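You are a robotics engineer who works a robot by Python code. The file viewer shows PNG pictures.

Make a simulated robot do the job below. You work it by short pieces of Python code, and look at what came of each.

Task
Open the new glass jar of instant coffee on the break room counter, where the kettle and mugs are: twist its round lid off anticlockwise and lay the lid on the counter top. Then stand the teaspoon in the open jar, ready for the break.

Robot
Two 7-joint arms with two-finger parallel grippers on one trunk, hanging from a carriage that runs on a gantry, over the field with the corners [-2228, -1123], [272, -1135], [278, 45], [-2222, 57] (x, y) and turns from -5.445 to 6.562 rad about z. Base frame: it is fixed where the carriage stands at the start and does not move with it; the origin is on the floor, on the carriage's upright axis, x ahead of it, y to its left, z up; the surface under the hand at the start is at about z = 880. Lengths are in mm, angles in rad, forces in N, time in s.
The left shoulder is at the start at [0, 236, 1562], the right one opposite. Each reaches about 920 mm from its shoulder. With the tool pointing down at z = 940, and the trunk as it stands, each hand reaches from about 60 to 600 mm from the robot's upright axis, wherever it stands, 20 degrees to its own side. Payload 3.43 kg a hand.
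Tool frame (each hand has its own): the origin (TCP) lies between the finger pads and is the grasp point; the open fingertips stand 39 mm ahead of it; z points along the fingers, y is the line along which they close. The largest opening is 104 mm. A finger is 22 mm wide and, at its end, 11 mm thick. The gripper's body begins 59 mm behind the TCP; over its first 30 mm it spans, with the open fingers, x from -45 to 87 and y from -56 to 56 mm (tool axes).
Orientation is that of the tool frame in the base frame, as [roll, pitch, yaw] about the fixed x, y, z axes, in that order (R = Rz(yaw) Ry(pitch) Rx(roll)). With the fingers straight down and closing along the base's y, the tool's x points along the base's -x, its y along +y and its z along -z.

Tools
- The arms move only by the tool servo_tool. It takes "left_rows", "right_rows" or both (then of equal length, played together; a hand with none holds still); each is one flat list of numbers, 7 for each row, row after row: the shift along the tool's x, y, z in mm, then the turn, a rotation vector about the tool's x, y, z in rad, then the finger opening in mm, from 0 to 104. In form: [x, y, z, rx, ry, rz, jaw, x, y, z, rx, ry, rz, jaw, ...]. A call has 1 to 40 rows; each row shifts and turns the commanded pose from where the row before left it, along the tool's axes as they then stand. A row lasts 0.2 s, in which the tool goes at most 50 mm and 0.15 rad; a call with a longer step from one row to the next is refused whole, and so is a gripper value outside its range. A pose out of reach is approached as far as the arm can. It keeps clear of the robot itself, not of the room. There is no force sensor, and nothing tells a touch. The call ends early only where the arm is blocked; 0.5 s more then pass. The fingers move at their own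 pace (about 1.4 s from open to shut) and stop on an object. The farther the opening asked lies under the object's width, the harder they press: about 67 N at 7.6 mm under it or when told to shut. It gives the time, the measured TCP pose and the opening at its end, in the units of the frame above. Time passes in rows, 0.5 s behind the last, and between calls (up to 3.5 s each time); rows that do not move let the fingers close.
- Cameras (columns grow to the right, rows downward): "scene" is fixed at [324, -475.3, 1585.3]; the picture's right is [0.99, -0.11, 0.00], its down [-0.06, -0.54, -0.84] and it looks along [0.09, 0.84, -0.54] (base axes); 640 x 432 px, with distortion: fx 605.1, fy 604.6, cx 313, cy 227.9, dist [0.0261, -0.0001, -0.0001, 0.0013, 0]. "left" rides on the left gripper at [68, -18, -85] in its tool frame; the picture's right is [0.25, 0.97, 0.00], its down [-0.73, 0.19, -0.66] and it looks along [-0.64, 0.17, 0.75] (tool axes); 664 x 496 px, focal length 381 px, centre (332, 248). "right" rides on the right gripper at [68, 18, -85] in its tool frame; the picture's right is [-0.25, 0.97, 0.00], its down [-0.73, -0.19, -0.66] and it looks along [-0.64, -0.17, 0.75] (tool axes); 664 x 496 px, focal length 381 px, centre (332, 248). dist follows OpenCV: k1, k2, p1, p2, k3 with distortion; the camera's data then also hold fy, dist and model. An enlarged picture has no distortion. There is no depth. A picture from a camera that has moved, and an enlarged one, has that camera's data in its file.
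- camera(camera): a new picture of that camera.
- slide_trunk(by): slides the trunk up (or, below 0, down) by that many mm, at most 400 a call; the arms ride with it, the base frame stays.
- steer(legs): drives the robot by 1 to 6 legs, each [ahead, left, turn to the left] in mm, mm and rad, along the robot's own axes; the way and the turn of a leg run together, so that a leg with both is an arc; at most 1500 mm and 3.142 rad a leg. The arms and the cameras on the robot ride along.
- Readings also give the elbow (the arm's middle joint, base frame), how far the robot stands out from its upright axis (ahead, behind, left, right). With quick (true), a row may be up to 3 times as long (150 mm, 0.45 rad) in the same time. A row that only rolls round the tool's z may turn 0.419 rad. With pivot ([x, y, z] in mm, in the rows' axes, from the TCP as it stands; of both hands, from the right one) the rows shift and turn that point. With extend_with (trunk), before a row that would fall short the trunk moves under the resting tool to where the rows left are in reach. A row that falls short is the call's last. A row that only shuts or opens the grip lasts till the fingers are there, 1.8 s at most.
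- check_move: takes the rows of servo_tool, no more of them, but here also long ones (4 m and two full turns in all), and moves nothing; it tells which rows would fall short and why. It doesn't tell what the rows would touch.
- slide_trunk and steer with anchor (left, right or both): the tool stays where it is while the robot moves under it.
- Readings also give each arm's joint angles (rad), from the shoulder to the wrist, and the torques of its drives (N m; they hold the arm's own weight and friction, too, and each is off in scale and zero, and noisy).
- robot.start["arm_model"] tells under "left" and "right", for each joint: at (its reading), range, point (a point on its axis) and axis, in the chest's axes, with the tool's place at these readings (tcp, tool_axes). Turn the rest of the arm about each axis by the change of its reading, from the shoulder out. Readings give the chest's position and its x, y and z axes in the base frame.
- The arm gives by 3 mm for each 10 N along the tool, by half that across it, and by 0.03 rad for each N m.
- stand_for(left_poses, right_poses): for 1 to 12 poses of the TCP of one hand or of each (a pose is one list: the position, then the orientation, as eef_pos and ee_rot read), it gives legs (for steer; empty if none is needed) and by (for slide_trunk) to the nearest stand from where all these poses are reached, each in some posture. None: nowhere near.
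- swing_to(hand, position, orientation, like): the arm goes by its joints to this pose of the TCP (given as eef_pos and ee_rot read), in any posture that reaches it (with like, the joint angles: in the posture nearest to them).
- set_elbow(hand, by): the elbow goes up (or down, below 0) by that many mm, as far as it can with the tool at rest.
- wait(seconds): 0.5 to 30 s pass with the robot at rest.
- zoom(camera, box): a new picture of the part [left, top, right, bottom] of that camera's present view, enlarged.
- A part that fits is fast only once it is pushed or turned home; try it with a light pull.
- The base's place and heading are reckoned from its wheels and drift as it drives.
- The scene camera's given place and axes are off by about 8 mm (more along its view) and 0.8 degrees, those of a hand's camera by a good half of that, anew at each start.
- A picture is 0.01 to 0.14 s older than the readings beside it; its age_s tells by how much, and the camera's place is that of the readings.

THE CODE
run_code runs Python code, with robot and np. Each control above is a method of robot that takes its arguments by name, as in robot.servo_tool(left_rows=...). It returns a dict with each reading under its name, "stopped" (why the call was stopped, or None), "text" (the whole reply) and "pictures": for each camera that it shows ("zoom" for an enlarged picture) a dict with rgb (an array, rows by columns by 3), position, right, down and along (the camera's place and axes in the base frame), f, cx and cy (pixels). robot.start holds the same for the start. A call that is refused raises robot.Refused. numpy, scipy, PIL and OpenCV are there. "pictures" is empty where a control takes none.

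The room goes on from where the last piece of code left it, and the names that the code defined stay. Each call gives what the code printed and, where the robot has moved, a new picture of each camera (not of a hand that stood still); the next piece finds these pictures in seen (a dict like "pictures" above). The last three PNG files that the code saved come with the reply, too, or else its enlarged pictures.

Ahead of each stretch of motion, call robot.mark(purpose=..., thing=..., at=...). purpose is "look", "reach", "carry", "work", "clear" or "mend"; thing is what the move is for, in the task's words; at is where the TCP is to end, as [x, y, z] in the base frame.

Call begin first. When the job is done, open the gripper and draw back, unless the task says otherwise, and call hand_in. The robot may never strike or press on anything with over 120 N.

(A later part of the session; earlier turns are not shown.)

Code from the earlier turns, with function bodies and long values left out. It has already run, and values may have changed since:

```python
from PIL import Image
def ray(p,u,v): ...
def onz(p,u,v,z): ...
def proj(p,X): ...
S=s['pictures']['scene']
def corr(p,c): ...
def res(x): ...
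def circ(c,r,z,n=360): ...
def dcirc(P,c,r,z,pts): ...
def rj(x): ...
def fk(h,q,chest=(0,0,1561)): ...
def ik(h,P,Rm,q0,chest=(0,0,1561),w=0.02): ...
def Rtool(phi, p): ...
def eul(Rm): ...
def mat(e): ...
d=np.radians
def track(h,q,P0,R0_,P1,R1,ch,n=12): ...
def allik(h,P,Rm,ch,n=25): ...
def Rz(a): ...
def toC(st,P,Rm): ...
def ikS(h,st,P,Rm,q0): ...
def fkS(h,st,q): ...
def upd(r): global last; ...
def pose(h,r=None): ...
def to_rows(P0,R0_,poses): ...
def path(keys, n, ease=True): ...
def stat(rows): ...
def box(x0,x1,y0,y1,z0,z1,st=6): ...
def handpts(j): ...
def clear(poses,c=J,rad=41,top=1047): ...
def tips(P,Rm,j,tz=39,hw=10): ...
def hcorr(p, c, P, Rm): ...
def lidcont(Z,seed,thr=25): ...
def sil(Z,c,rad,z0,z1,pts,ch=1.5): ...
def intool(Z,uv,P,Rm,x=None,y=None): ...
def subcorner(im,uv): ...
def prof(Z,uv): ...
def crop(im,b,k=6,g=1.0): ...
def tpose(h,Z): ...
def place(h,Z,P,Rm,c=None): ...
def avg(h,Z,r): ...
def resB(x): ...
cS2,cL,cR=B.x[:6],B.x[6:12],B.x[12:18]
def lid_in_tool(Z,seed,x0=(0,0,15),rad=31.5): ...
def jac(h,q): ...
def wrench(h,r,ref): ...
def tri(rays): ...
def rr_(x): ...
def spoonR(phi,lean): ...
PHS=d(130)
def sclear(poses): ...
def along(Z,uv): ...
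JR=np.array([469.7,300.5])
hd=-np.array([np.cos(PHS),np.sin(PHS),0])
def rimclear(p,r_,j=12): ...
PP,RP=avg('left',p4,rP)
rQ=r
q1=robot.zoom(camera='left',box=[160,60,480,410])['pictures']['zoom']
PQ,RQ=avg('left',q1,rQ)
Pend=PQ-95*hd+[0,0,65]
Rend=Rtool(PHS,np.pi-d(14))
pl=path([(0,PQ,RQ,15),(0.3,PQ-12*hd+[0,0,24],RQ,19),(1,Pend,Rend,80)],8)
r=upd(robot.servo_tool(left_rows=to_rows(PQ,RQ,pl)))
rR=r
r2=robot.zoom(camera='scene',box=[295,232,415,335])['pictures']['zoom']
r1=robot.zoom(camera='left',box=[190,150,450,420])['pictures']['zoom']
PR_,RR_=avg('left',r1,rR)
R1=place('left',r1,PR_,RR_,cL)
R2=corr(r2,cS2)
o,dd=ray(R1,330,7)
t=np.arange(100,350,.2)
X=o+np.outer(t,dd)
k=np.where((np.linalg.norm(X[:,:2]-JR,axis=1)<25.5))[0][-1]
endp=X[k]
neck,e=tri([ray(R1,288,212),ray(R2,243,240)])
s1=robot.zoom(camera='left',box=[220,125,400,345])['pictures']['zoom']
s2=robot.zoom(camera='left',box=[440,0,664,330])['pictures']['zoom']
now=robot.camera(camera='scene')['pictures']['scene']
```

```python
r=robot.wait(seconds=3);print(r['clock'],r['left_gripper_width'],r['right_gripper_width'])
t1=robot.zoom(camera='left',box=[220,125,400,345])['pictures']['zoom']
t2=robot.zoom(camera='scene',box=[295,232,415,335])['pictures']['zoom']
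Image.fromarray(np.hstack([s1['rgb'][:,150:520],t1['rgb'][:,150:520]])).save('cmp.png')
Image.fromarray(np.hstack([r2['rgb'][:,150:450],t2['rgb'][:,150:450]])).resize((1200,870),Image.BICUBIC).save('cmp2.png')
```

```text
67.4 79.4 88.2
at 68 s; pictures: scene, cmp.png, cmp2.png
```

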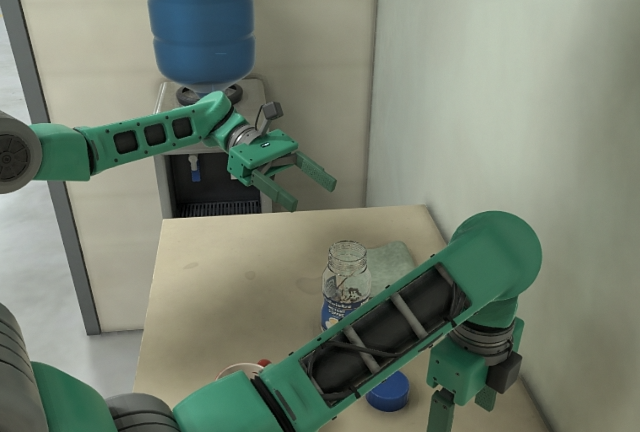

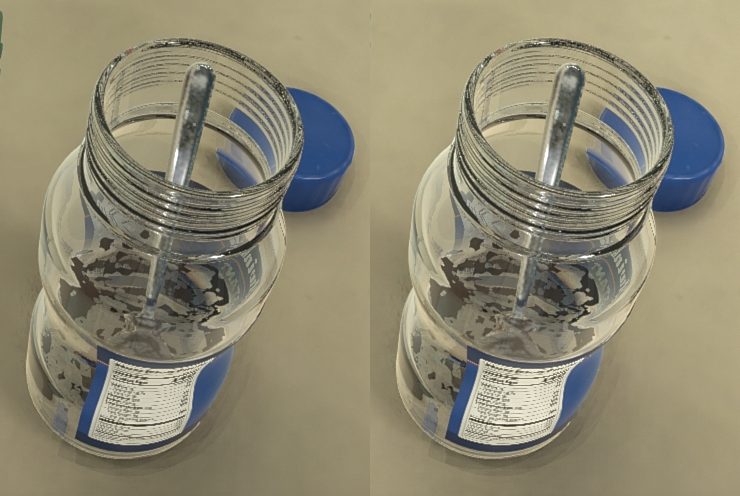

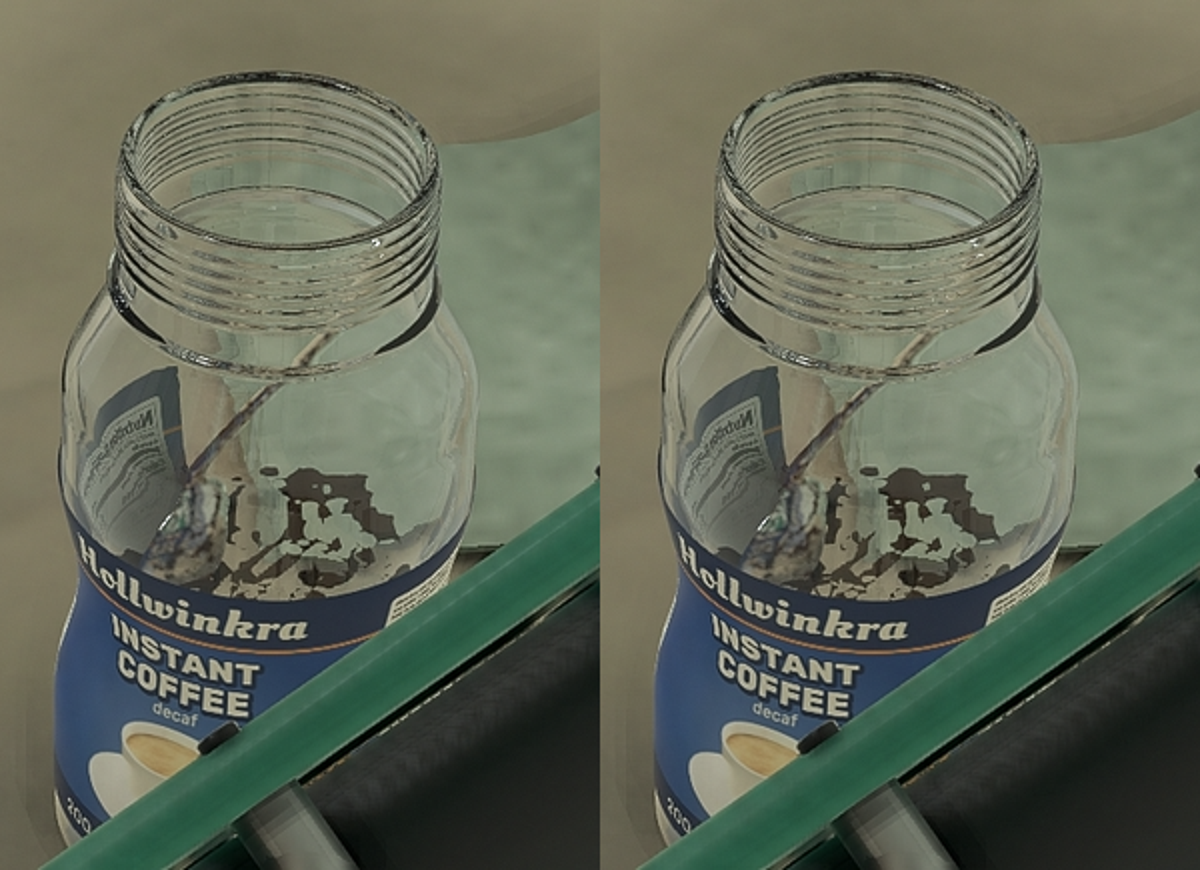

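Request:
hand_in()

```text
Handed in.
```

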